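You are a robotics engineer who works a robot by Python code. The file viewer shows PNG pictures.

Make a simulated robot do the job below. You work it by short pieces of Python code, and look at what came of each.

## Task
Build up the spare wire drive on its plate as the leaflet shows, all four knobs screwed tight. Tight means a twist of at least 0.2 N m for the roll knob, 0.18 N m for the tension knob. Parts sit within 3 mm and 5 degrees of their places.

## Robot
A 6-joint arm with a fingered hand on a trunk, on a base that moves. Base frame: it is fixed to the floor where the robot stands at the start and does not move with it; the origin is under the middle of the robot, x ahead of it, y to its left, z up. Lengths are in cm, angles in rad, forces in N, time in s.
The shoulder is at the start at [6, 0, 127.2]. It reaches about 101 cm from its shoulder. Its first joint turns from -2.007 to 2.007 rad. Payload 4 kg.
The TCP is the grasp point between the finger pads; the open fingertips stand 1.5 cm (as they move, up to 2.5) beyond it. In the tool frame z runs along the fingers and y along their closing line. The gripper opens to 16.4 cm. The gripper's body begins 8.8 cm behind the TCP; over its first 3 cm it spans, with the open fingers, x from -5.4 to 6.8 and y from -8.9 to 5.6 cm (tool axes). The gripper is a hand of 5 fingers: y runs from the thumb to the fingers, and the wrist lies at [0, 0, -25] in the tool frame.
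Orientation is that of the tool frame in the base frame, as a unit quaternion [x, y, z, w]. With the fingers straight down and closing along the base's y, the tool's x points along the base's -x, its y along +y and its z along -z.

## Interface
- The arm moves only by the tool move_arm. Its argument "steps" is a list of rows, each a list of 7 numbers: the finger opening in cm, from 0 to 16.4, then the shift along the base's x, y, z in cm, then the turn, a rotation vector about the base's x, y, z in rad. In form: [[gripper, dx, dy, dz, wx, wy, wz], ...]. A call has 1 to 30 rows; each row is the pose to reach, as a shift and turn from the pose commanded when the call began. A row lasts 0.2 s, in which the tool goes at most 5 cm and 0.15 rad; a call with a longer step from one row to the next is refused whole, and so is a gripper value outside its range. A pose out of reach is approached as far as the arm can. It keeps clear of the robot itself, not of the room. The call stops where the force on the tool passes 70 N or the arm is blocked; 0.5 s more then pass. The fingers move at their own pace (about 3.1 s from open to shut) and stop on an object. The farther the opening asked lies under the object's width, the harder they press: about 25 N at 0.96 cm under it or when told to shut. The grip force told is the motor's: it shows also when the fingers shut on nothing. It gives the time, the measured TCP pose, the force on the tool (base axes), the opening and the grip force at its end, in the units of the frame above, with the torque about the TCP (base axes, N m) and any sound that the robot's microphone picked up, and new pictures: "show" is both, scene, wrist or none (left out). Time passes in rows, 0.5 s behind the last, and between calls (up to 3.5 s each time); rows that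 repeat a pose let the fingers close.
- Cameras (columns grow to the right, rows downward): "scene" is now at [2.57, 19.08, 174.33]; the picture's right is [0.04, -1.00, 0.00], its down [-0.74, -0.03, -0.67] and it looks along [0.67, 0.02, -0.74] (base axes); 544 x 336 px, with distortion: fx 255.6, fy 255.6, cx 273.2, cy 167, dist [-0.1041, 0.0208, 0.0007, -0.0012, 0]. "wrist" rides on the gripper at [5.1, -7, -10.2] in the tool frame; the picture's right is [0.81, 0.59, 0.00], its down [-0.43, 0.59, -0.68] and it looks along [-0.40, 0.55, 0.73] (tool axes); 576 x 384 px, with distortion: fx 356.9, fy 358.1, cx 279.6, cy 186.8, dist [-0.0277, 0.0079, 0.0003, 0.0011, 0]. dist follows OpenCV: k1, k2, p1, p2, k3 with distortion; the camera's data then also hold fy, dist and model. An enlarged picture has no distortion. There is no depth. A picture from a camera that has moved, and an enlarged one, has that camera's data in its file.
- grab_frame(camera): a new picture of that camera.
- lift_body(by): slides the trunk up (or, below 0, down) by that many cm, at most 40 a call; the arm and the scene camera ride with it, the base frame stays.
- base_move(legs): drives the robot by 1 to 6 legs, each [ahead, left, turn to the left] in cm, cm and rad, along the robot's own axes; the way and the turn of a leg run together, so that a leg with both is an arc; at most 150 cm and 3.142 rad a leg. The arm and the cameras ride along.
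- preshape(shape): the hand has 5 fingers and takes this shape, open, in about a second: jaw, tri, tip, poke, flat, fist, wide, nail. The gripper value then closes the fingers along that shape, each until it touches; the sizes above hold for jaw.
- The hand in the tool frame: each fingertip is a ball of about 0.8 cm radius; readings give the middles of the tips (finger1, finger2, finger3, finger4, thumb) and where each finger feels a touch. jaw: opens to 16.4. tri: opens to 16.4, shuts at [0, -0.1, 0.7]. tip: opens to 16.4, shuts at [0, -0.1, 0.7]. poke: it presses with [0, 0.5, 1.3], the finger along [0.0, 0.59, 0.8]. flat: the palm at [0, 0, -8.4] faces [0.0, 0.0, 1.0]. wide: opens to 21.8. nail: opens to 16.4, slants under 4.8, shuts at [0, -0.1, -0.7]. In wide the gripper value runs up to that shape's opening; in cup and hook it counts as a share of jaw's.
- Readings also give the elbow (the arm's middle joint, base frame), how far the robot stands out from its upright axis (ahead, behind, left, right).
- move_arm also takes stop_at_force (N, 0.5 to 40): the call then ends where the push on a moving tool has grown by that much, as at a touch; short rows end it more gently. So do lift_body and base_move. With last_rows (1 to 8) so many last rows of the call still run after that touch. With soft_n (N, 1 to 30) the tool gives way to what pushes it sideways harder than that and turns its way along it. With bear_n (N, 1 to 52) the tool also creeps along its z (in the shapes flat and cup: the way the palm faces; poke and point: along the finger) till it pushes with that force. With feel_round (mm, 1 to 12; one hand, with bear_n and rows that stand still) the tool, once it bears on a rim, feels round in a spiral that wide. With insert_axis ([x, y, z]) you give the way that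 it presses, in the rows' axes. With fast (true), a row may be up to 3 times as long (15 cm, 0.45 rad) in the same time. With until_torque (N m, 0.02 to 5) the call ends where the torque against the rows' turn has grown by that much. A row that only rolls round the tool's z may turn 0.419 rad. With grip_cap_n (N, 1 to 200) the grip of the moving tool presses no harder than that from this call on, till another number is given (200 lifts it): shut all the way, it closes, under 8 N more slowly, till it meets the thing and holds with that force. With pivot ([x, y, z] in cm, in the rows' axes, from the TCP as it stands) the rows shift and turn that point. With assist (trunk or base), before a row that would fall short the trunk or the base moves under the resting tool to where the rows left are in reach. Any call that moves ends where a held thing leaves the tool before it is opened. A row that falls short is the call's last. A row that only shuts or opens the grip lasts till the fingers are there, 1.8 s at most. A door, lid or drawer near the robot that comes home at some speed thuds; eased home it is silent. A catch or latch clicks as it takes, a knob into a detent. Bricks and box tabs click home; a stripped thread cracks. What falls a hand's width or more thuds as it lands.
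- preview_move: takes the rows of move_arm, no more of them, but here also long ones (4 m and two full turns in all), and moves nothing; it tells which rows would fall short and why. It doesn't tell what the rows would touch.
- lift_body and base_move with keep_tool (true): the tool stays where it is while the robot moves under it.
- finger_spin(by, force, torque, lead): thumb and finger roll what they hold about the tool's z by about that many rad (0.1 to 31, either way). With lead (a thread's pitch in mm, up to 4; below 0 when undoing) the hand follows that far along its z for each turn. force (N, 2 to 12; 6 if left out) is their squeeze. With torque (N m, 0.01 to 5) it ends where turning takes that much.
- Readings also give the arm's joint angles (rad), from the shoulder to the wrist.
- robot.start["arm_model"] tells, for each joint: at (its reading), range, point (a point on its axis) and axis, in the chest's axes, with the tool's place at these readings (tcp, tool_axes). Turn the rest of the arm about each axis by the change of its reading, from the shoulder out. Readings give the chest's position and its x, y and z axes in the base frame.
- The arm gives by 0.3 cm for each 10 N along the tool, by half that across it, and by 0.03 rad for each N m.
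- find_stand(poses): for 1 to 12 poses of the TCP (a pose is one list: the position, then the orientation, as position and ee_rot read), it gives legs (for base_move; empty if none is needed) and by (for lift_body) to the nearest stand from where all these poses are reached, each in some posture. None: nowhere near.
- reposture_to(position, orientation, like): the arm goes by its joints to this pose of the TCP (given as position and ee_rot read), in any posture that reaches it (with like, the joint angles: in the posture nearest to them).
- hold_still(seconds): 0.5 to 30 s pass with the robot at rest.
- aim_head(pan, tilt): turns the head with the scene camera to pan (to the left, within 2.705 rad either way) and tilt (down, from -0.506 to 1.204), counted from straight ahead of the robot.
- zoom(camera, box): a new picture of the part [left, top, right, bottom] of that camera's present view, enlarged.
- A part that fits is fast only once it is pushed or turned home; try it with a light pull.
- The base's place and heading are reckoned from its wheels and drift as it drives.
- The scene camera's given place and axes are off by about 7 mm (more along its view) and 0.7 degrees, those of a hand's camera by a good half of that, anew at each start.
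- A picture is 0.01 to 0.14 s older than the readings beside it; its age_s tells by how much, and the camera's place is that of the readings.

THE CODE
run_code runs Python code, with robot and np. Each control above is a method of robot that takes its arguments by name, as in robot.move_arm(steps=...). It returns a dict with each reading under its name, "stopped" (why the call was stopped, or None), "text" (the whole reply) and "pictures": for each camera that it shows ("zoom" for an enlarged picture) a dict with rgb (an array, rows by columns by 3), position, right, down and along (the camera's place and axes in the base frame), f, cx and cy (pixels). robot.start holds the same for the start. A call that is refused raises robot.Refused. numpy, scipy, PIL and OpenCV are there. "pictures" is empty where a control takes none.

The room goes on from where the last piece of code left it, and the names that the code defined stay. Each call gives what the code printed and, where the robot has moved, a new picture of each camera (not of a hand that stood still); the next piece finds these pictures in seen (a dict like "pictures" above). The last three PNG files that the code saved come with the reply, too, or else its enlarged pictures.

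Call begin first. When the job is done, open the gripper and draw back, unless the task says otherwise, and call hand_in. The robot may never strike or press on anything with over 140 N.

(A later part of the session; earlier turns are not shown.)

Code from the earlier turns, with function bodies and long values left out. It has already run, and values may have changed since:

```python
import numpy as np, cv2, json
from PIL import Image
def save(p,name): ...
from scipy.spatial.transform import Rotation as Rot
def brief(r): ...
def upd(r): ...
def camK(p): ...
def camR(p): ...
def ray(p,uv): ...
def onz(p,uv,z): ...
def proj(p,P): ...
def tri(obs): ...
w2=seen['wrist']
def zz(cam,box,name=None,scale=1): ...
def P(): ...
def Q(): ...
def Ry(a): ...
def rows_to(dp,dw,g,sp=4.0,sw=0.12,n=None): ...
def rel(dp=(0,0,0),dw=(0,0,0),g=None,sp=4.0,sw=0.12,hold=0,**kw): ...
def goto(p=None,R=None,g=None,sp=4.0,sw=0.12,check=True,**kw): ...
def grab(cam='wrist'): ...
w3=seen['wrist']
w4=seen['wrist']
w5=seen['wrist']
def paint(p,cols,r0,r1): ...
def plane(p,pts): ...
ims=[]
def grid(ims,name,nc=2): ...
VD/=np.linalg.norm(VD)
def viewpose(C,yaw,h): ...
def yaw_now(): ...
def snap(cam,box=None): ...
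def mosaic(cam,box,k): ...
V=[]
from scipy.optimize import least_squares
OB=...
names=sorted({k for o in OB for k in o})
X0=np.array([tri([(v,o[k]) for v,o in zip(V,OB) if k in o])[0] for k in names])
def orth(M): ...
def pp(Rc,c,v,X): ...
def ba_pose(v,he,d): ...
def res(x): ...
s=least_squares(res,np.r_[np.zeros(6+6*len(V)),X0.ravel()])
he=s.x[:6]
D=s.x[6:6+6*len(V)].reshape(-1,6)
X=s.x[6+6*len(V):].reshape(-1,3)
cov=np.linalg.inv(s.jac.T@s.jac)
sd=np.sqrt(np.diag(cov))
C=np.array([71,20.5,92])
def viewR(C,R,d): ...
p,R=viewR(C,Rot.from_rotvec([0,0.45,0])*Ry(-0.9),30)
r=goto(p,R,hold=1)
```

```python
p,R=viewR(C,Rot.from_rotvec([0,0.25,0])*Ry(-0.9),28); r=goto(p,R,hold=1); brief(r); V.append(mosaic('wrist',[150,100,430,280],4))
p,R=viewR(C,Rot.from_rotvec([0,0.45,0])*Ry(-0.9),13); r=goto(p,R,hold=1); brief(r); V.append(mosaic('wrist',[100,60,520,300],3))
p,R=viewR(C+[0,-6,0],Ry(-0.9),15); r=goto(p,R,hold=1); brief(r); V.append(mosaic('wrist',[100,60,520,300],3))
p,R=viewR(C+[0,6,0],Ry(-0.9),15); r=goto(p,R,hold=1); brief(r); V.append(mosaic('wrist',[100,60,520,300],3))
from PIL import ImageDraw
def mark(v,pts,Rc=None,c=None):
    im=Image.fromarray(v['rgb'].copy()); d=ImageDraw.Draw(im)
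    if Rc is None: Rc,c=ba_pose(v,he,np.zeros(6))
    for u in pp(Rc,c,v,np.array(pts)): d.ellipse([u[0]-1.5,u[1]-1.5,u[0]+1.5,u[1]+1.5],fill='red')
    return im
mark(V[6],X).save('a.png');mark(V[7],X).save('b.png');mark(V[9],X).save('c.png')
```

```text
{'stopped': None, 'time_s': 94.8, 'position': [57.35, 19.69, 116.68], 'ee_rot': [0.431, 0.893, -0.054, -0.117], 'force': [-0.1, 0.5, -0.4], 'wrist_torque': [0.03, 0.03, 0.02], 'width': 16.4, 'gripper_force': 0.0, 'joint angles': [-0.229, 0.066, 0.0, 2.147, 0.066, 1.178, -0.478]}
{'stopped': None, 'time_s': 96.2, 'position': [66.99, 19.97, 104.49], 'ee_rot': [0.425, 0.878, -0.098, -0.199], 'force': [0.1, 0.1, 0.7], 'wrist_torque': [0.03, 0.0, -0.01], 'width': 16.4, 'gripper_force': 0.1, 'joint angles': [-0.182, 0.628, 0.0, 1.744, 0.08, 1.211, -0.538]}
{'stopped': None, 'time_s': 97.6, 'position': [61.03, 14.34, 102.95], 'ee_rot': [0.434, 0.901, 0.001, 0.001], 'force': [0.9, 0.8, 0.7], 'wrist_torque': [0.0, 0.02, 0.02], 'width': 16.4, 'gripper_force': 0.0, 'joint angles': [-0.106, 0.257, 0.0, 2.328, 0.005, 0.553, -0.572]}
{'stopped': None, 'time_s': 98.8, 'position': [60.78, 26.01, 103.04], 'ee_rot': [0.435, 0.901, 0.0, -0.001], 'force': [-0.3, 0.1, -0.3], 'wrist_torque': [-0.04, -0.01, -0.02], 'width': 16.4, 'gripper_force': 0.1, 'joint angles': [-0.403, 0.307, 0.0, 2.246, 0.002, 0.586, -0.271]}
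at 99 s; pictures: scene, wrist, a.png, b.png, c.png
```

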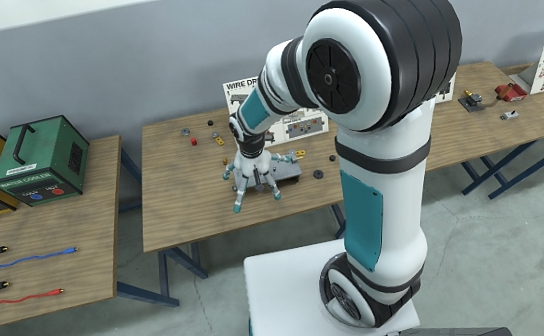

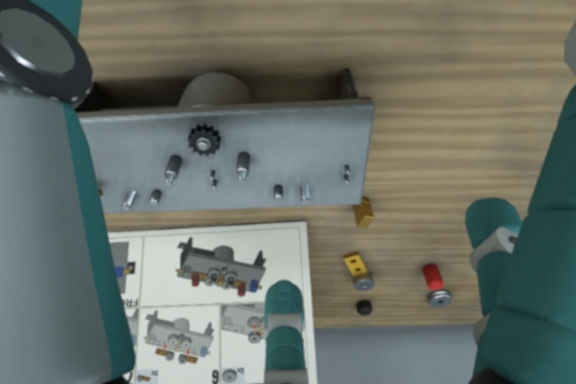

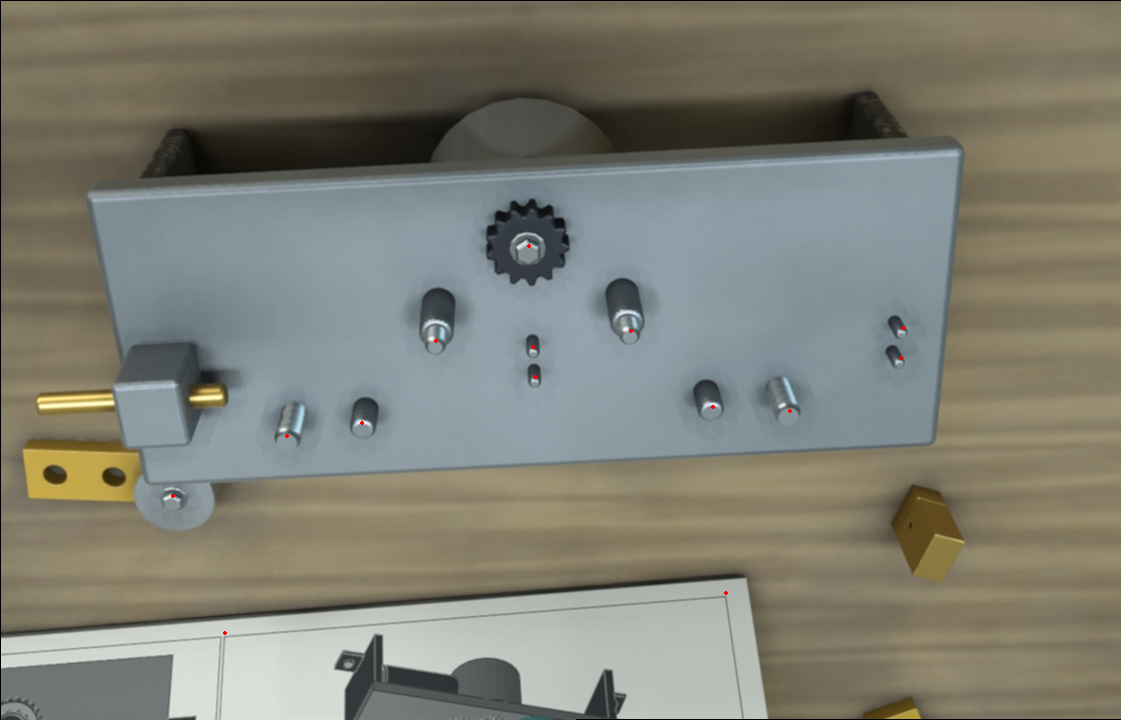

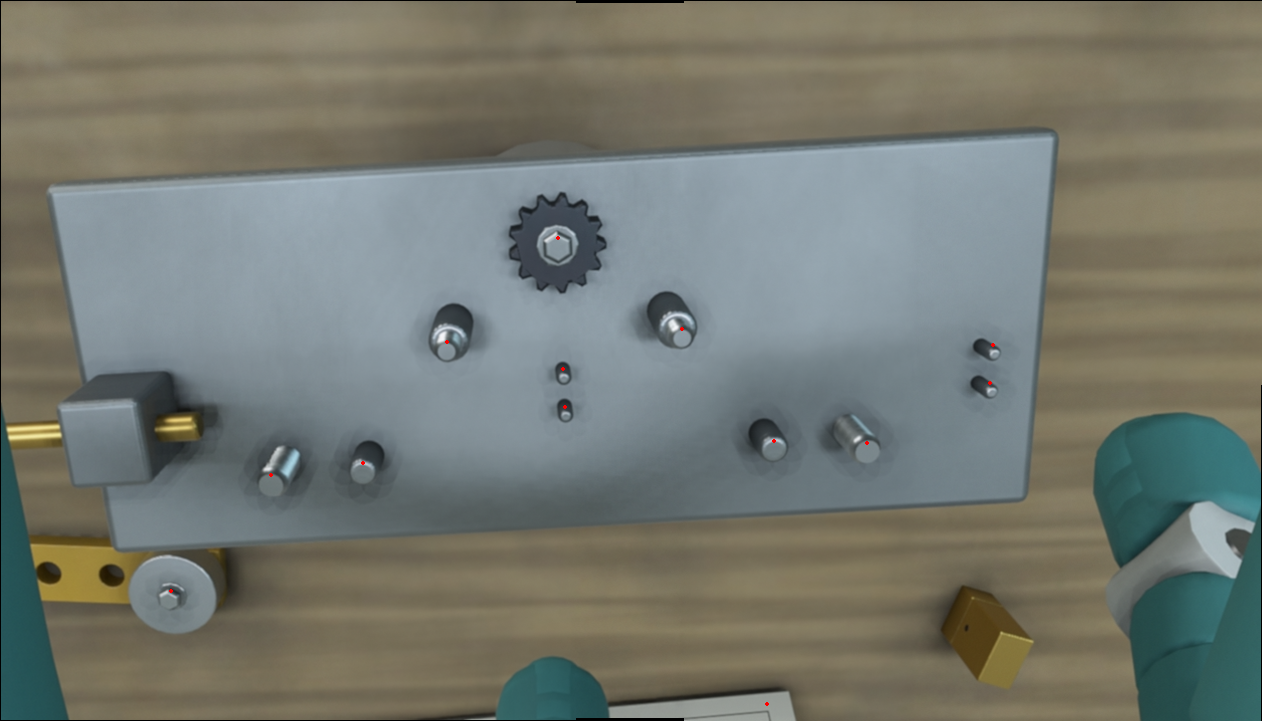

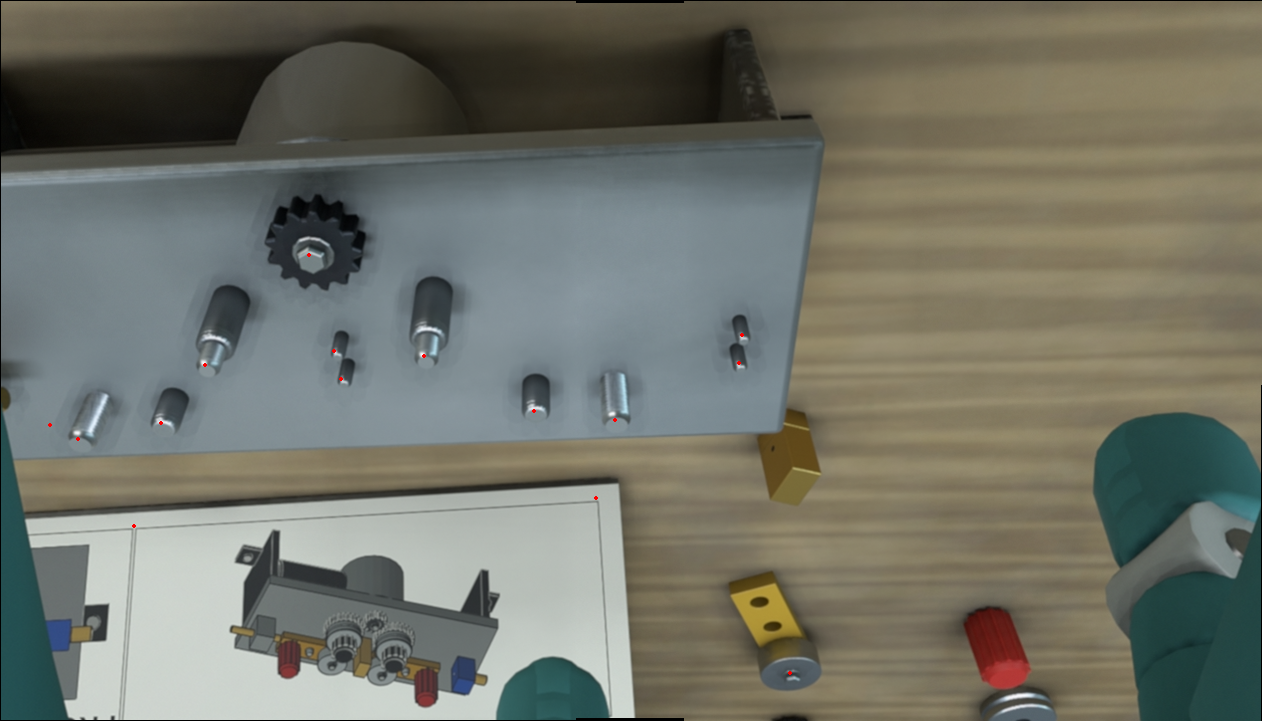

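```python
V8=V.pop(8)
OB+=[dict(sR=(286,440),pR=(362,428),shR=(435,348),shL=(630,337),c1=(533,352),c2=(535,382),pL=(711,411),sL=(788,416),b1=(900,332),b2=(898,362),pin=(527,253),aR=(172,502),lf=(726,597),lm=(224,636)),
dict(sR=(271,485),pR=(363,474),shR=(446,352),shL=(682,338),c1=(563.5,378),c2=(565,416),pL=(773,449),sL=(867,452),b1=(993,353),b2=(990,391),pin=(557,247),aR=(169,600),lf=(767,711)),
dict(sR=(81,443),pR=(164,427),shR=(208,370),shL=(426,361),c1=(337,355),c2=(344,383),pL=(536,414),sL=(617,424),b1=(743,340),b2=(741,367),pin=(312,261),aL=(791,677),lf=(597,502),lm=(136,529))]
s=least_squares(res,np.r_[he,np.zeros(6*len(V)),X.ravel()])
he=s.x[:6];D=s.x[6:6+6*len(V)].reshape(-1,6);X=s.x[6+6*len(V):].reshape(-1,3)
cov=np.linalg.inv(s.jac.T@s.jac); sd=np.sqrt(np.diag(cov))
print('cost',2*s.cost,len(s.fun)-len(s.x)); print('he',he,sd[:6]); print(D*[1,1,1,1000,1000,1000])
PT=dict(zip(names,X))
d=(PT['sL']-PT['sR'])+(PT['pL']-PT['pR'])+(PT['shL']-PT['shR']); TH=np.arctan2(-d[0],d[1]); print('plate yaw',TH, d[2]/np.linalg.norm(d))
O=(PT['shL']+PT['shR'])/2
for k,x in zip(names,X): print(k,x,Rot.from_rotvec([0,0,-TH]).apply(x-O))
```

```text
cost 150.3418065747073 189
he [-0.3   -0.146  0.297  0.002  0.002  0.001] [0.07  0.111 0.168 0.001 0.002 0.003]
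[[-0.028  0.022 -0.007 -0.354  1.338 -0.753]
 [ 0.062 -0.068 -0.04   0.224  0.239  0.152]
 [ 0.004  0.024  0.066 -1.437 -2.771  0.387]
 [ 0.139  0.029 -0.056 -1.058  0.057 -1.927]
 [ 0.008  0.013  0.061 -0.504 -1.2    1.571]
 [-0.046  0.034  0.03   1.739  0.256  1.623]
 [-0.05   0.002  0.016  0.399  0.275 -0.391]
 [-0.014 -0.007 -0.094  1.168  1.728 -1.454]
 [-0.076 -0.049  0.023 -1.135  1.233  0.081]]
plate yaw 0.0914161576941225 0.0018536162949930302
aL [97.879 39.867 84.194] [29.665 16.519 -9.208]
aR [81.743  8.041 84.251] [ 10.691 -13.702  -9.152]
b1 [70.233 31.676 91.415] [ 1.386 10.885 -1.987]
b2 [71.241 31.784 91.399] [ 2.4   10.901 -2.003]
c1 [71.227 20.819 91.435] [ 1.384 -0.017 -1.967]
c2 [72.229 20.914 91.444] [ 2.391 -0.014 -1.958]
g1 [69.836 -0.514 82.728] [ -1.948 -21.134 -10.674]
g2 [ 78.513 -20.149  82.596] [  4.9   -41.479 -10.807]
lf [86.397 29.408 83.155] [ 17.276   7.151 -10.247]
lm [88.995  9.374 83.181] [ 18.033 -13.036 -10.222]
pL [72.821 26.246 91.876] [ 3.467  5.242 -1.527]
pR [73.772 15.794 91.843] [ 3.46  -5.253 -1.559]
pin [67.868 20.522 91.719] [-1.988 -0.006 -1.683]
sL [72.62  28.466 92.371] [ 3.469  7.47  -1.032]
sR [73.983 13.581 92.333] [ 3.468 -7.476 -1.07 ]
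shL [69.594 23.422 93.395] [-0.004  2.724 -0.007]
shR [70.1   17.997 93.409] [ 0.004 -2.724  0.007]
at 99 s; pictures: none, as the robot has not moved
```

```python
from scipy.ndimage import map_coordinates, gaussian_filter
HE=he.copy()
def cpose(v):
    if v['cam']=='wrist': return ba_pose(v,HE,np.zeros(6))
    return orth(camR(v)),np.array(v['position'],float)
def smooth(v):
    if '_s' not in v: v['_s']=np.stack([gaussian_filter(np.log(v['rgb'][...,i].astype(np.float32)+25),0.8) for i in range(3)],-1)
    return v['_s']
def find_edges(v,uv,n,pol,rng,half=2):
    # search along n; pol +1: brighter toward +n, -1: darker, 0: any (colour)
    im=smooth(v); t=np.stack([-n[:,1],n[:,0]],1); ss=np.arange(-rng-1,rng+1.01,0.5); ts=np.arange(-half,half+1)
    pts=uv[:,None,None,:]+ss[None,:,None,None]*n[:,None,None,:]+ts[None,None,:,None]*t[:,None,None,:]
    pr=np.stack([map_coordinates(im[...,i],[pts[...,1],pts[...,0]],order=1,mode='nearest').mean(2) for i in range(3)],-1)
    g=pr[:,2:]-pr[:,:-2]; sc=np.where(pol[:,None]==0,np.linalg.norm(g,axis=2)/3**.5,g.mean(2)*pol[:,None]); so=ss[1:-1]
    i=np.argmax((sc*np.exp(-0.5*(so/(rng*1.0))**2))[:,1:-1],1)+1; k=np.arange(len(uv)); a,b,c=sc[k,i-1],sc[k,i],sc[k,i+1]
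    den=a-2*b+c; off=np.where(den<-1e-9,0.5*(a-c)/np.where(den<-1e-9,den,-1),0); off=np.clip(off,-1,1)
    H,W=im.shape[:2]; ok=(uv[:,0]>rng+4)&(uv[:,0]<W-rng-4)&(uv[:,1]>rng+4)&(uv[:,1]<H-rng-4)&(b>=a)&(b>=c)
    return so[i]+off*0.5,np.where(ok,b,0)
def cyl(c,base,r,h,cam,sides=(0.1,0.9),bot=True,top=None,n=6,pol=1,R=None,arc=75):
    # samples (X, outward point Xo, polarity); cylinder along local z from base; top: None,'far','all'
    R=np.eye(3) if R is None else R; base=np.array(base,float); d=R.T@(cam-base); a0=np.arctan2(d[1],d[0]); b=np.arccos(min(r/np.hypot(d[0],d[1]),1)); out=[]
    def e(a): return np.array([np.cos(a),np.sin(a),0])
    if sides:
        for sg in(1,-1):
            for z in np.linspace(sides[0]*h,sides[1]*h,n): out.append((r*e(a0+sg*b)+[0,0,z],np.array([0,0,1.]),e(a0+sg*b),pol))
    if bot:
        for a in a0+np.radians(np.linspace(-arc,arc,n+3)): out.append((r*e(a),e(a+np.pi/2),e(a),pol))
    if top:
        for a in (a0+np.pi+np.radians(np.linspace(-arc,arc,n+3)) if top=='far' else a0+np.linspace(0,2*np.pi,3*n,endpoint=False)): out.append((r*e(a)+[0,0,h],e(a+np.pi/2),e(a),pol if top=='far' else 0))
    return [(base+R@x,R@t,R@o,p) for x,t,o,p in out]
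def seg(A,B,n=8,pol=0,out=None,m=0.1):
    A=np.array(A,float);B=np.array(B,float);T=(B-A)/np.linalg.norm(B-A)
    return [(A+(B-A)*s,T,np.zeros(3) if out is None else np.array(out,float),pol) for s in np.linspace(m,1-m,n)]
def unpack(sm): return [np.array([s[i] for s in sm],float) for i in range(4)]
def efit(model,x0,views,prior=None,rngs=(10,5,3,2.5),thr=0.02,verbose=True):
    # model(x,i)->(Rc,c,samples[,mask])
    x=np.array(x0,float)
    for rng in rngs:
        E=[]
        for i,v in enumerate(views):
            m=model(x,i);Rc,c,sm=m[:3]; Xs,T,Oo,pol=unpack(sm); uv=pp(Rc,c,v,Xs); t=pp(Rc,c,v,Xs+1e-3*T)-uv; t/=np.linalg.norm(t,axis=1)[:,None]
            n=np.stack([t[:,1],-t[:,0]],1); o=pp(Rc,c,v,Xs+1e-3*Oo)-uv; n*=np.where((n*o).sum(1)<0,-1,1)[:,None]
            d,st=find_edges(v,uv,n,pol,rng); w=np.clip(st/0.08,0,1)*(st>thr)
            if 'mask' in v:
                H,W=v['mask'].shape; w=w*(v['mask'][np.clip(uv[:,1].astype(int),0,H-1),np.clip(uv[:,0].astype(int),0,W-1)]==0)
            if len(m)>3: w=w*m[3](uv)
            E.append((uv+n*d[:,None],n,w))
        def rf(x):
            out=[]
            for i,v in enumerate(views):
                Rc,c,sm=model(x,i)[:3]; e,n,w=E[i]; q=((pp(Rc,c,v,np.array([s[0] for s in sm]))-e)*n).sum(1)*w
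                sg=max(0.7,rng/4); out.append(np.sign(q)*np.sqrt(np.log1p((q/sg)**2))*sg/0.7)
            if prior is not None: out.append(prior(x))
            return np.concatenate(out)
        s=least_squares(rf,x,max_nfev=15); x=s.x
    sd=np.sqrt(np.diag(np.linalg.pinv(s.jac.T@s.jac)))
    if verbose: print('edges used',[int((e[2]>0).sum()) for e in E],'of',[len(e[2]) for e in E],'rms',np.sqrt((s.fun**2).sum()/max(1,sum((e[2]>0).sum() for e in E)))*0.7)
    return x,sd
def overlay(v,Rc,c,pts,name=None,crop=None,scale=1,flip=False,col='red',more=None):
    im=Image.fromarray(v['rgb']); 
    if crop is None: crop=(0,0,im.width,im.height)
    crop=[int(a) for a in crop]; im=im.crop(crop); im=im.resize((int(im.width*scale),int(im.height*scale)),Image.BICUBIC); d=ImageDraw.Draw(im)
    for pts_,col_ in [(pts,col)]+(more or []):
        if len(pts_)==0: continue
        Xs=np.array([s[0] if isinstance(s,tuple) else s for s in pts_])
        for u in (pp(Rc,c,v,Xs)-crop[:2]+0.5)*scale-0.5: d.ellipse([u[0]-1,u[1]-1,u[0]+1,u[1]+1],fill=col_)
    if flip: im=im.rotate(180)
    if name: im.save(name)
    return np.array(im)
PL=dict(O=O.copy(),th=TH)
def Rz(a): return Rot.from_rotvec([0,0,a]).as_matrix()
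def pl(u,v,z=0): return PL['O']+Rz(PL['th'])@np.array([u,v,z],float)
PIN=dict(shL=(0,2.724),shR=(0,-2.724),pL=(3.465,5.248),pR=(3.465,-5.248),sL=(3.468,7.473),sR=(3.468,-7.473),c1=(1.385,0),c2=(2.395,0),b1=(1.385,10.9),b2=(2.395,10.9))
CP=[ba_pose(v,he,d) for v,d in zip(V,D)]
def mdl(x,i):
    Rc,c=CP[i]; zp,rs,rp,rc=x[:4]; sm=[]
    for k in['shL','shR']: sm+=cyl(None,pl(*PIN[k],zp),rs,1.6,c)
    for k in['pL','pR']: sm+=cyl(None,pl(*PIN[k],zp),rp,0.9,c)
    for k in['c1','c2','b1','b2']: sm+=cyl(None,pl(*PIN[k],zp),rc,0.6,c,n=3)
    return Rc,c,sm
x,sd=efit(mdl,[-2.75,0.48,0.38,0.2],V,rngs=(6,3,2)); print(x,sd)
overlay(V[3],*mdl(x,3),'a.png',crop=(480,0,1080,650),scale=1.6)
overlay(V[4],*mdl(x,4),'b.png',crop=(380,0,780,600),scale=1.6);
```

```text
edges used [82, 92, 80, 88, 80, 87, 107, 110, 92] of [132, 132, 132, 132, 132, 132, 132, 132, 132] rms 0.430951432656471
[-2.803  0.496  0.396  0.188] [0.003 0.002 0.002 0.002]
at 99 s; pictures: a.png, b.png
```

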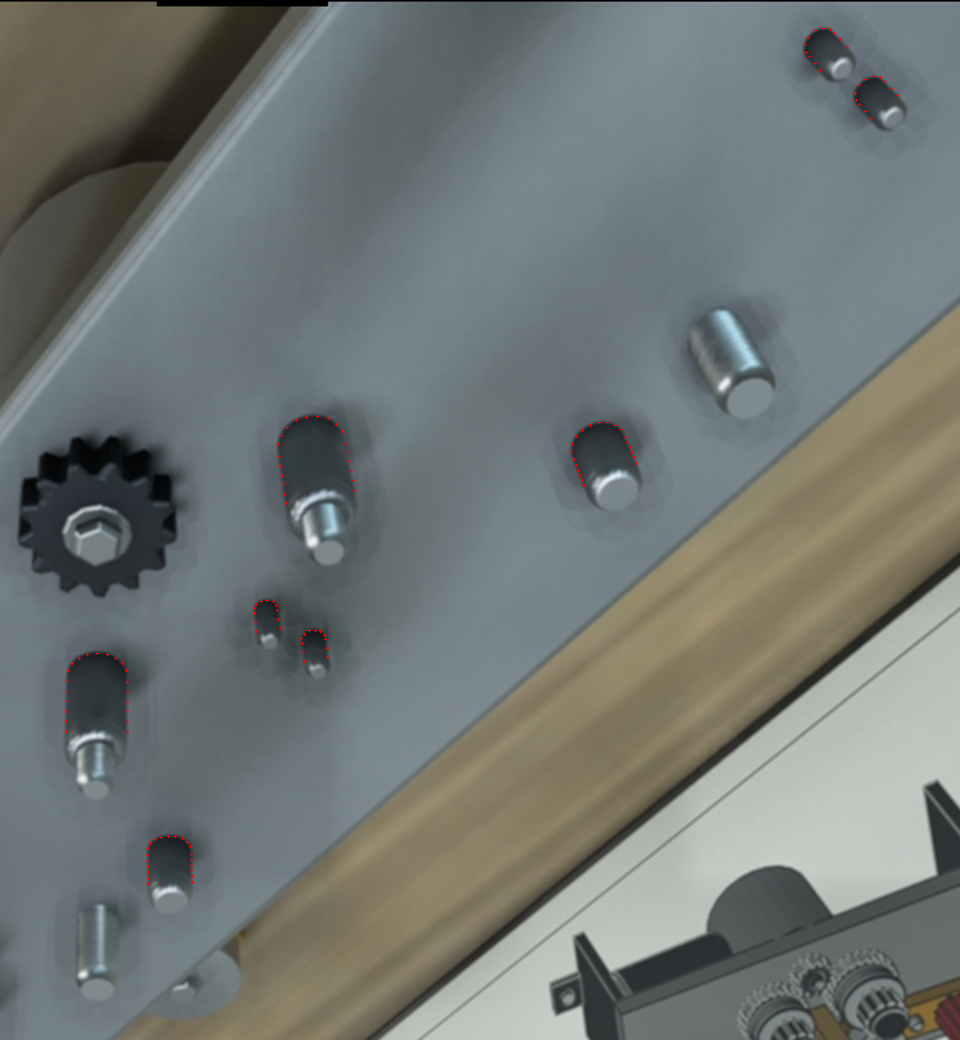

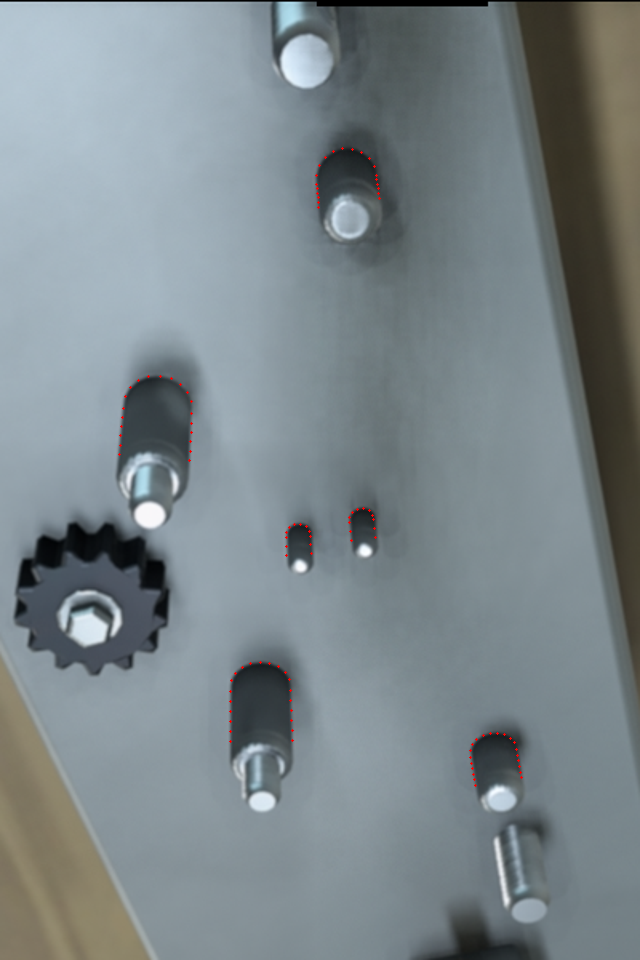

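```python
def res2(x):
    Xx=dict(zip(names,x[6+6*len(V):].reshape(-1,3)))
    return np.r_[res(x),(np.linalg.norm(Xx['shL']-Xx['shR'])-5.5)/0.02,(np.linalg.norm(Xx['b1']-Xx['c1'])-11.0)/0.02,(np.linalg.norm(Xx['b2']-Xx['c2'])-11.0)/0.02]
s=least_squares(res2,np.r_[he,D.ravel(),X.ravel()])
he=s.x[:6];D=s.x[6:6+6*len(V)].reshape(-1,6);X=s.x[6+6*len(V):].reshape(-1,3); HE=he.copy()
print('cost',2*s.cost,'he',he); PT=dict(zip(names,X))
d=(PT['sL']-PT['sR'])+(PT['pL']-PT['pR'])+(PT['shL']-PT['shR']); TH=np.arctan2(-d[0],d[1])
O=(PT['shL']+PT['shR'])/2-[0,0,2.82]; PL=dict(O=O.copy(),th=TH)
for k,x in zip(names,X): print(k,x,Rz(-TH)@(x-O))
CP=[ba_pose(v,he,d) for v,d in zip(V,D)]
def mdl(x,i):
    Rc,c=CP[i]; zp,rs,rp,rc,vs,up,vp,u1,u2,vb,du,dv=x; sm=[]
    for sg in(1,-1): sm+=cyl(None,pl(du,dv+sg*vs,zp),rs,1.6,c)+cyl(None,pl(du+up,dv+sg*vp,zp),rp,0.9,c)
    for u in(u1,u2):
        for vv in(0,vb): sm+=cyl(None,pl(du+u,dv+vv,zp),rc,0.6,c,n=3)
    return Rc,c,sm
x,sd=efit(mdl,[0,0.5,0.4,0.2,2.75,3.5,5.3,1.4,2.4,11,0,0],V,rngs=(4,2)); print(x,sd)
def tri2(obs):
    A=np.zeros((3,3));b=np.zeros(3); rs=[]
    for (Rc,o),v,uv in obs:
        d=Rc@np.array([(uv[0]-v['cx'])/v['f'],(uv[1]-v['cy'])/v['f'],1]);d/=np.linalg.norm(d);M=np.eye(3)-np.outer(d,d);A+=M;b+=M@o; rs.append((M,o))
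    Pq=np.linalg.solve(A,b); return Pq,np.array([float(np.linalg.norm(M@(Pq-o))) for M,o in rs])
def onz2(v,uv,z,cp=None):
    Rc,o=cp or cpose(v); d=Rc@np.array([(uv[0]-v['cx'])/v['f'],(uv[1]-v['cy'])/v['f'],1]); return o+d*(z-o[2])/d[2]
print(tri2([(CP[0],V[0],(220,703)),(CP[1],V[1],(638,759)),(CP[7],V[7],(1006,661))]))
```

```text
cost 153.1413792927086 he [-0.294 -0.18   0.126  0.002  0.002  0.001]
aL [98.115 40.046 84.05 ] [29.918 16.661 -6.477]
aR [81.833  7.959 84.125] [ 10.775 -13.807  -6.402]
b1 [70.235 31.78  91.339] [ 1.399 10.973  0.812]
b2 [71.25  31.886 91.325] [ 2.42  10.987  0.798]
c1 [71.234 20.834 91.364] [ 1.395 -0.018  0.837]
c2 [72.244 20.931 91.374] [ 2.41  -0.014  0.846]
g1 [69.832 -0.665 82.589] [ -1.963 -21.3    -7.938]
g2 [ 78.577 -20.453  82.456] [  4.94  -41.803  -8.071]
lf [86.528 29.494 83.013] [17.416  7.21  -7.514]
lm [89.142  9.303 83.044] [ 18.176 -13.136  -7.483]
pL [72.841 26.305 91.808] [3.495 5.283 1.28 ]
pR [73.799 15.771 91.776] [ 3.488 -5.294  1.249]
pin [67.848 20.536 91.651] [-2.003 -0.006  1.124]
sL [72.638 28.542 92.306] [3.497 7.529 1.779]
sR [74.011 13.541 92.27 ] [ 3.495 -7.534  1.743]
shL [69.588 23.459 93.34 ] [-0.004  2.746  2.813]
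shR [70.098 17.99  93.355] [ 0.004 -2.746  2.827]
edges used [113, 112, 86, 96, 83, 66, 110, 104, 104] of [132, 132, 132, 132, 132, 132, 132, 132, 132] rms 0.35041439765284554
[-0.005  0.5    0.401  0.193  2.749  3.512  5.292  1.422  2.44  10.984
 -0.01  -0.011] [0.003 0.001 0.002 0.001 0.002 0.003 0.002 0.004 0.004 0.003 0.002 0.001]
(array([82.821, 37.038, 85.165]), array([0.041, 0.103, 0.065]))
at 99 s; pictures: none, as the robot has not moved
```

```python
PIN=dict(shL=(0,2.75),shR=(0,-2.75),pL=(3.51,5.292),pR=(3.51,-5.292),sL=(3.505,7.535),sR=(3.505,-7.535),c1=(1.42,0),c2=(2.435,0),b1=(1.42,10.985),b2=(2.435,10.985))
PL['O']=pl(-0.01,-0.011,-0.005); print(PL)
cs=np.array([onz2(V[7],u,85.16,CP[7]) for u in [(1006,634),(1033,642),(1007,687),(979,679)]]); print(cs, np.linalg.norm(np.roll(cs,1,0)-cs,axis=1))
def box(c0,R,dims,cam,n=6,m=0.15,which='all'):
    # c0 bottom centre; visible edges
    a,b,h=dims; out=[]; hs=np.array([a/2,b/2,h/2]); cc=np.array(c0)+R@[0,0,h/2]; q=R.T@(cam-cc)
    for ax in range(3):
        i,j=[k for k in range(3) if k!=ax]
        for si in(1,-1):
            for sj in(1,-1):
                vi=si*q[i]>hs[i]; vj=sj*q[j]>hs[j]
                if not(vi or vj): continue
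                if which=='sil' and vi and vj: continue
                A=np.zeros(3);A[i]=si*hs[i];A[j]=sj*hs[j];B=A.copy();A[ax]=-hs[ax];B[ax]=hs[ax]
                out+=seg(cc+R@A,cc+R@B,n,0,m=m)
    return out
e=cs[2]-cs[1]; a0=np.arctan2(e[1],e[0]); idx=[0,1,6,7]
def mdl(x,i):
    Rc,c=CP[idx[i]]; return Rc,c,box(x[:3],Rz(x[3]),x[4:7],c)
x,sd=efit(mdl,[*cs.mean(0)[:2],81.76,a0,2.0,1.2,3.4],[V[i] for i in idx],rngs=(6,3,2)); print(x,sd); BR=x.copy()
ims=[]
for i in range(4):
    Rc,c,sm=mdl(x,i); u=pp(Rc,c,V[idx[i]],x[:3]+[0,0,1.7])[0]; ims.append(overlay(V[idx[i]],Rc,c,sm,crop=(u[0]-70,u[1]-70,u[0]+70,u[1]+70),scale=3))
grid(ims,'a.png')
```

```text
{'O': array([69.834, 20.713, 90.522]), 'th': np.float64(0.09138841666968184)}
[[81.819 36.82  85.16 ]
 [82.105 37.813 85.16 ]
 [83.902 37.204 85.16 ]
 [83.608 36.164 85.16 ]] [1.905 1.034 1.898 1.081]
Traceback (most recent call last):
  File "code26", line 21, in <module>
    x,sd=efit(mdl,[*cs.mean(0)[:2],81.76,a0,2.0,1.2,3.4],[V[i] for i in idx],rngs=(6,3,2)); print(x,sd); BR=x.copy()
         ~~~~^^^^^^^^^^^^^^^^^^^^^^^^^^^^^^^^^^^^^^^^^^^^^^^^^^^^^^^^^^^^^^^^^^^^^^^^^^^^^
  File "code24", line 56, in efit
    s=least_squares(rf,x,max_nfev=15); x=s.x
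  File "code24", line 52, in rf
    Rc,c,sm=model(x,i)[:3]; e,n,w=E[i]; q=((pp(Rc,c,v,np.array([s[0] for s in sm]))-e)*n).sum(1)*w
                                            ~~~~~~~~~~~~~~~~~~~~~~~~~~~~~~~~~~~~~~~^~
ValueError: operands could not be broadcast together with shapes (42,2) (54,2)
at 99 s; pictures: none, as the robot has not moved
```

```python
def box(c0,R,dims,cam,ref,n=6,m=0.15,which='all',bottom=True):
    hs=np.array(dims)/2; out=[]; cc=np.array(c0)+R@[0,0,hs[2]]
    h0=np.array(ref[2])/2; q=ref[1].T@(cam-np.array(ref[0]))-[0,0,h0[2]]
    for ax in range(3):
        i,j=[k for k in range(3) if k!=ax]
        for si in(1,-1):
            for sj in(1,-1):
                vi=si*q[i]>h0[i]; vj=sj*q[j]>h0[j]
                if not(vi or vj): continue
                if which=='sil' and vi and vj: continue
                if not bottom and j==2 and sj==-1: continue
                A=np.zeros(3);A[i]=si*hs[i];A[j]=sj*hs[j];B=A.copy();A[ax]=-hs[ax];B[ax]=hs[ax]
                out+=seg(cc+R@A,cc+R@B,n,0,m=m)
    return out
x0=np.array([*cs.mean(0)[:2],81.76,a0,1.95,1.1,3.4]); ref=(x0[:3],Rz(a0),x0[4:])
def mdl(x,i):
    Rc,c=CP[idx[i]]; return Rc,c,box(x[:3],Rz(x[3]),x[4:7],c,ref)
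x,sd=efit(mdl,x0,[V[i] for i in idx],rngs=(6,3,2)); print(x,sd); BR=x.copy()
ims=[]
for i in range(4):
    Rc,c,sm=mdl(x,i); u=pp(Rc,c,V[idx[i]],x[:3]+[0,0,1.7])[0]; ims.append(overlay(V[idx[i]],Rc,c,sm,crop=(u[0]-70,u[1]-70,u[0]+70,u[1]+70),scale=3))
grid(ims,'a.png')
```

```text
edges used [43, 35, 29, 34] of [54, 54, 54, 54] rms 0.34428670697199104
[82.854 36.934 81.778 -0.289  2.023  1.227  3.36 ] [0.009 0.011 0.018 0.008 0.008 0.016 0.014]
at 99 s; pictures: a.png
```

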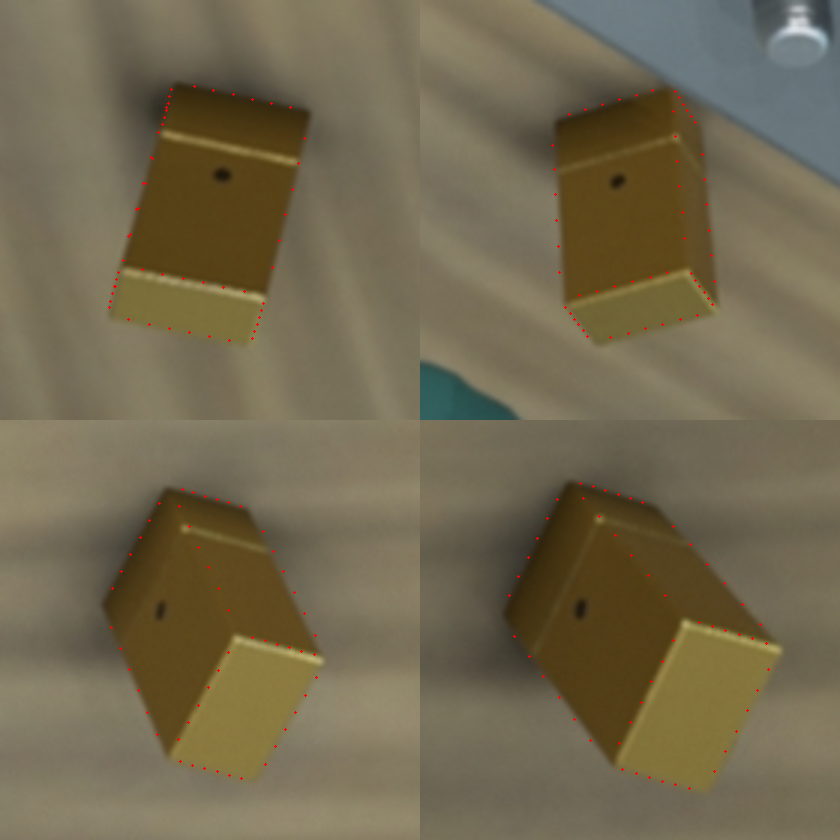

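```python
r=goto([70,35,122],Rot.from_rotvec([0,-0.6,0])*Ry(0),g=2.0,hold=2); brief(r); print(r['fingertips'])
r=upd(robot.aim_head(pan=0.1,tilt=0.75)); s=r['pictures']['scene']; c=proj(s,P()+Q().apply([0,0,-10]))[0]
H1=mosaic('scene',[c[0]-70,c[1]-65,c[0]+70,c[1]+65],6)
def toolpts(pts,p=None,R=None): return (P() if p is None else p)+(Q() if R is None else R).apply(np.array(pts,float))
Rc,cc=cpose(H1)
overlay(H1,Rc,cc,toolpts(r['fingertips']),'a.png',more=[(toolpts([[0,y,z] for y in range(-12,9,2) for z in range(-26,3,2)]),'yellow')]);
```

```text
{'stopped': None, 'time_s': 101.5, 'position': [69.87, 35.01, 122.19], 'ee_rot': [0.001, 0.956, 0.0, 0.293], 'force': [0.6, 0.9, 0.0], 'wrist_torque': [-0.02, 0.01, -0.01], 'width': 2.26, 'gripper_force': 0.1, 'joint angles': [-0.66, 0.023, 0.0, 2.143, -0.665, 0.586, -0.421]}
[[11.3, -3.66, -1.05], [1.11, 1.56, 0.71], [-1.12, 1.57, 0.65], [-11.17, -3.58, -1.02], [-0.03, -2.09, 0.7]]
at 103 s; pictures: scene, wrist, a.png
```

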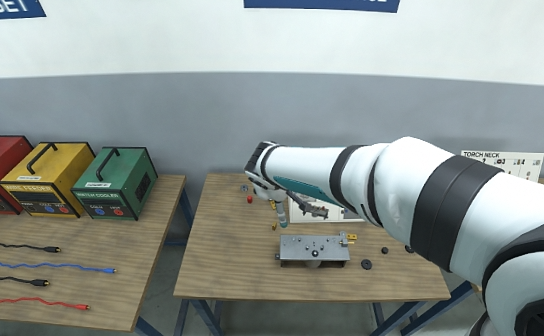

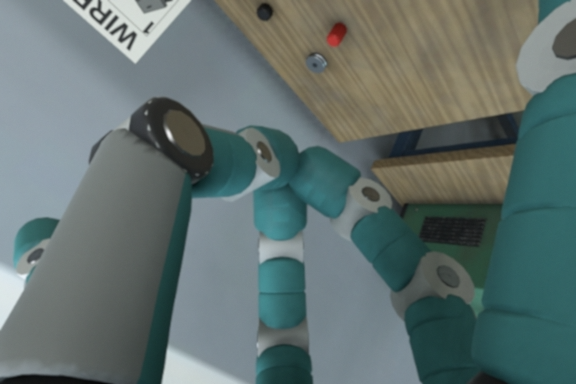

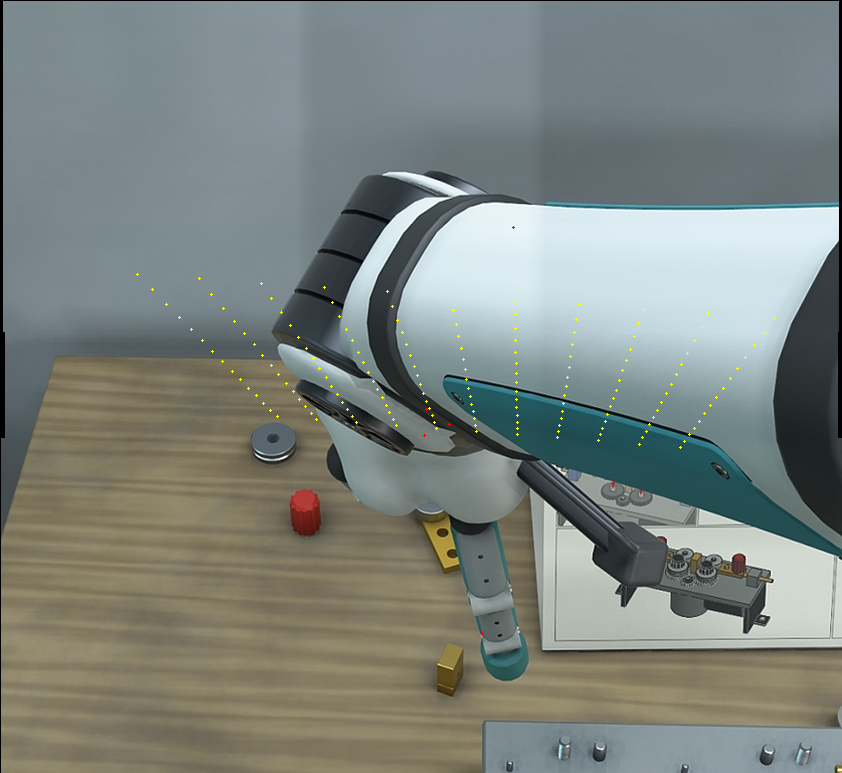

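```python
r=goto([66,14,114],Ry(0))
Rs=Rot.from_rotvec([0,0.3,0])*Rot.from_rotvec([0.5,0,0])*Ry(0)
r=goto([66,14,114],Rs,g=2.0,hold=2); brief(r); print(r['fingertips'])
r=upd(robot.aim_head(pan=-0.35,tilt=0.85)); s=r['pictures']['scene']; c=proj(s,P()+Q().apply([0,0,-10]))[0]
H1=mosaic('scene',[c[0]-75,c[1]-65,c[0]+75,c[1]+65],6); Rc,cc=cpose(H1)
print(Q().inv().apply(cc-P()))
overlay(H1,Rc,cc,toolpts(r['fingertips']),'a.png',more=[(toolpts([[0,y,z] for y in range(-12,9,2) for z in range(-26,3,2)]),'yellow')],scale=1.3);
```

```text
{'stopped': None, 'time_s': 105.9, 'position': [66.06, 13.84, 114.14], 'ee_rot': [0.037, 0.959, 0.24, -0.146], 'force': [0.3, 0.0, 0.3], 'wrist_torque': [0.01, -0.01, 0.01], 'width': 1.95, 'gripper_force': 0.0, 'joint angles': [0.166, 0.367, 0.0, 1.915, 0.457, 1.272, -1.892]}
[[11.15, -3.59, -0.9], [1.09, 1.54, 0.61], [-1.1, 1.52, 0.78], [-11.33, -3.62, -1.1], [0.01, -1.72, 0.74]]
[ 62.078  31.299 -32.777]
at 107 s; pictures: scene, wrist, a.png
```

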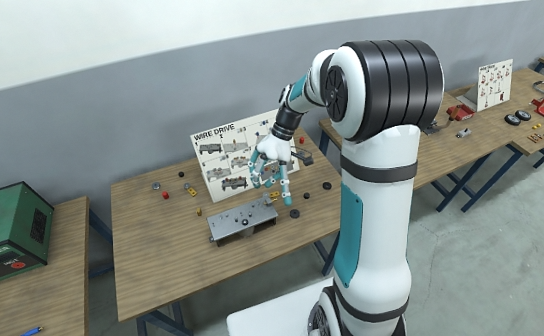

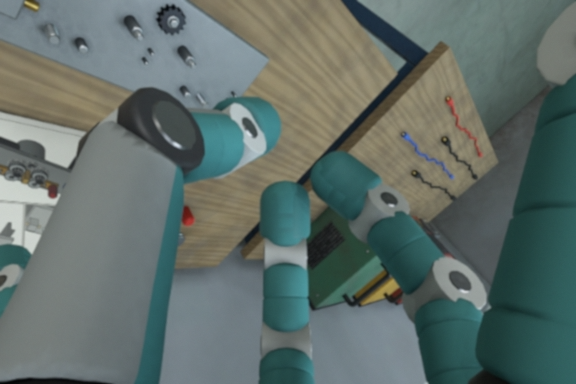

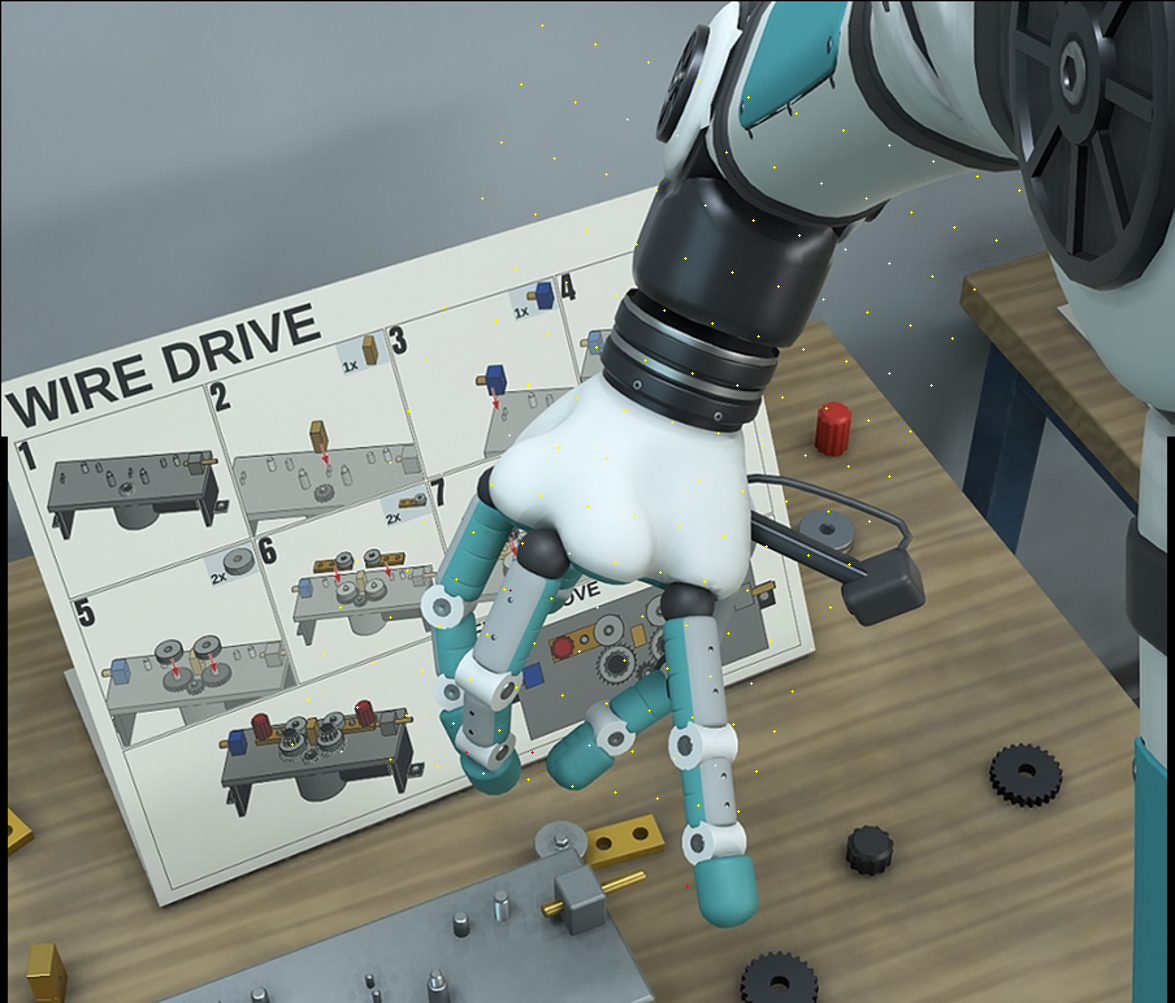

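```python
wv=seen['wrist']
CAM_T0=np.mean([v['R'].inv().apply(v['position']-v['tcp']) for v in V],0); CAM_R0=Rot.from_rotvec(np.mean([(v['R'].inv()*Rot.from_matrix(orth(camR(v)))).as_rotvec() for v in V],0))
print(CAM_T0,CAM_R0.as_matrix().T)
CAM_T0=np.array([5.1,-7.0,-10.2])
CAM_T=CAM_T0+CAM_R0.apply(HE[:3]); CAM_R=CAM_R0*Rot.from_rotvec(HE[3:]); print(CAM_T)
def toolray(v,uv):
    K,d=camK(v); n=cv2.undistortPoints(np.array([[uv]],float),K,d)[0,0]; return CAM_R.apply([n[0],n[1],1])
a=np.radians(54); er=np.array([np.cos(a),np.sin(a),0]); et=np.array([np.sin(a),-np.cos(a),0])
for nm,uv,off in [('tip',(340,179),0),('dip',(388,199),0.8),('pip',(458,281),0.95)]:
    d=toolray(wv,uv); t=(off-CAM_T@et)/(d@et); q=CAM_T+t*d; print(nm,q@er,q[2])
# plate outline and outlet block, in plate axes
def topl(X): return Rz(-PL['th'])@(np.array(X)-PL['O'])
for uv in [(48,190),(1058,133),(1027,500),(113,551)]: print(topl(onz2(V[7],uv,90.47,CP[7])))
print('outlet top',[topl(tri2([(CP[7],V[7],a_),(CP[1],V[1],b_)])[0]) for a_,b_ in [((60,404),(241,315)),((135,400),(310,362)),((145,484),(261,414)),((73,486),(192,370))]])
print('leaflet BL',tri2([(CP[0],V[0],(131,541)),(CP[1],V[1],(484,670)),(CP[2],V[2],(829,613)),(CP[3],V[3],(1143,301))]))
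print('leaflet BR',tri2([(CP[4],V[4],(1087,727)),(CP[3],V[3],(477,846))]))
for w in (w2,w3,w4,w5): w['cam']='wrist'
def und(v,uv):
    K,d=camK(v); n=cv2.undistortPoints(np.array([[uv]],float),K,d)[0,0]; return (n[0]*v['f']+v['cx'],n[1]*v['f']+v['cy'])
def T2(*obs): return tri2([(cpose(v),v,und(v,uv)) for v,uv in obs])
print('TR',T2((w4,(287,119)),(w5,(330,213)),(w2,(116,278))),'TL',T2((w3,(291,284)),(w4,(304,349))))
```

```text
[  5.16   -6.995 -10.256] [[ 0.809  0.588  0.001]
 [-0.432  0.595 -0.677]
 [-0.399  0.548  0.736]]
[ 4.89  -7.211 -9.986]
tip 2.2545418233786356 0.7204040328638861
dip 3.587528824065178 -0.771631325622387
pip 5.099843688452049 -3.9846574973390982
[ -3.954 -12.497  -0.052]
[-3.938 12.607 -0.052]
[ 5.955 12.631 -0.052]
[  5.897 -12.582  -0.052]
outlet top [array([  0.864, -12.063,   2.511]), array([  0.873, -10.277,   2.511]), array([  2.924, -10.315,   2.56 ]), array([  2.922, -12.107,   2.502])]
leaflet BL (array([86.05 , 30.338, 82.388]), array([0.05 , 0.029, 0.078, 0.071]))
leaflet BR (array([ 91.666, -12.093,  82.332]), array([0.061, 0.061]))
TR (array([108.493,  -4.789, 100.224]), array([1.508, 2.774, 3.629])) TL (array([100.   ,  32.232, 107.404]), array([0.393, 0.393]))
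at 107 s; pictures: none, as the robot has not moved
```

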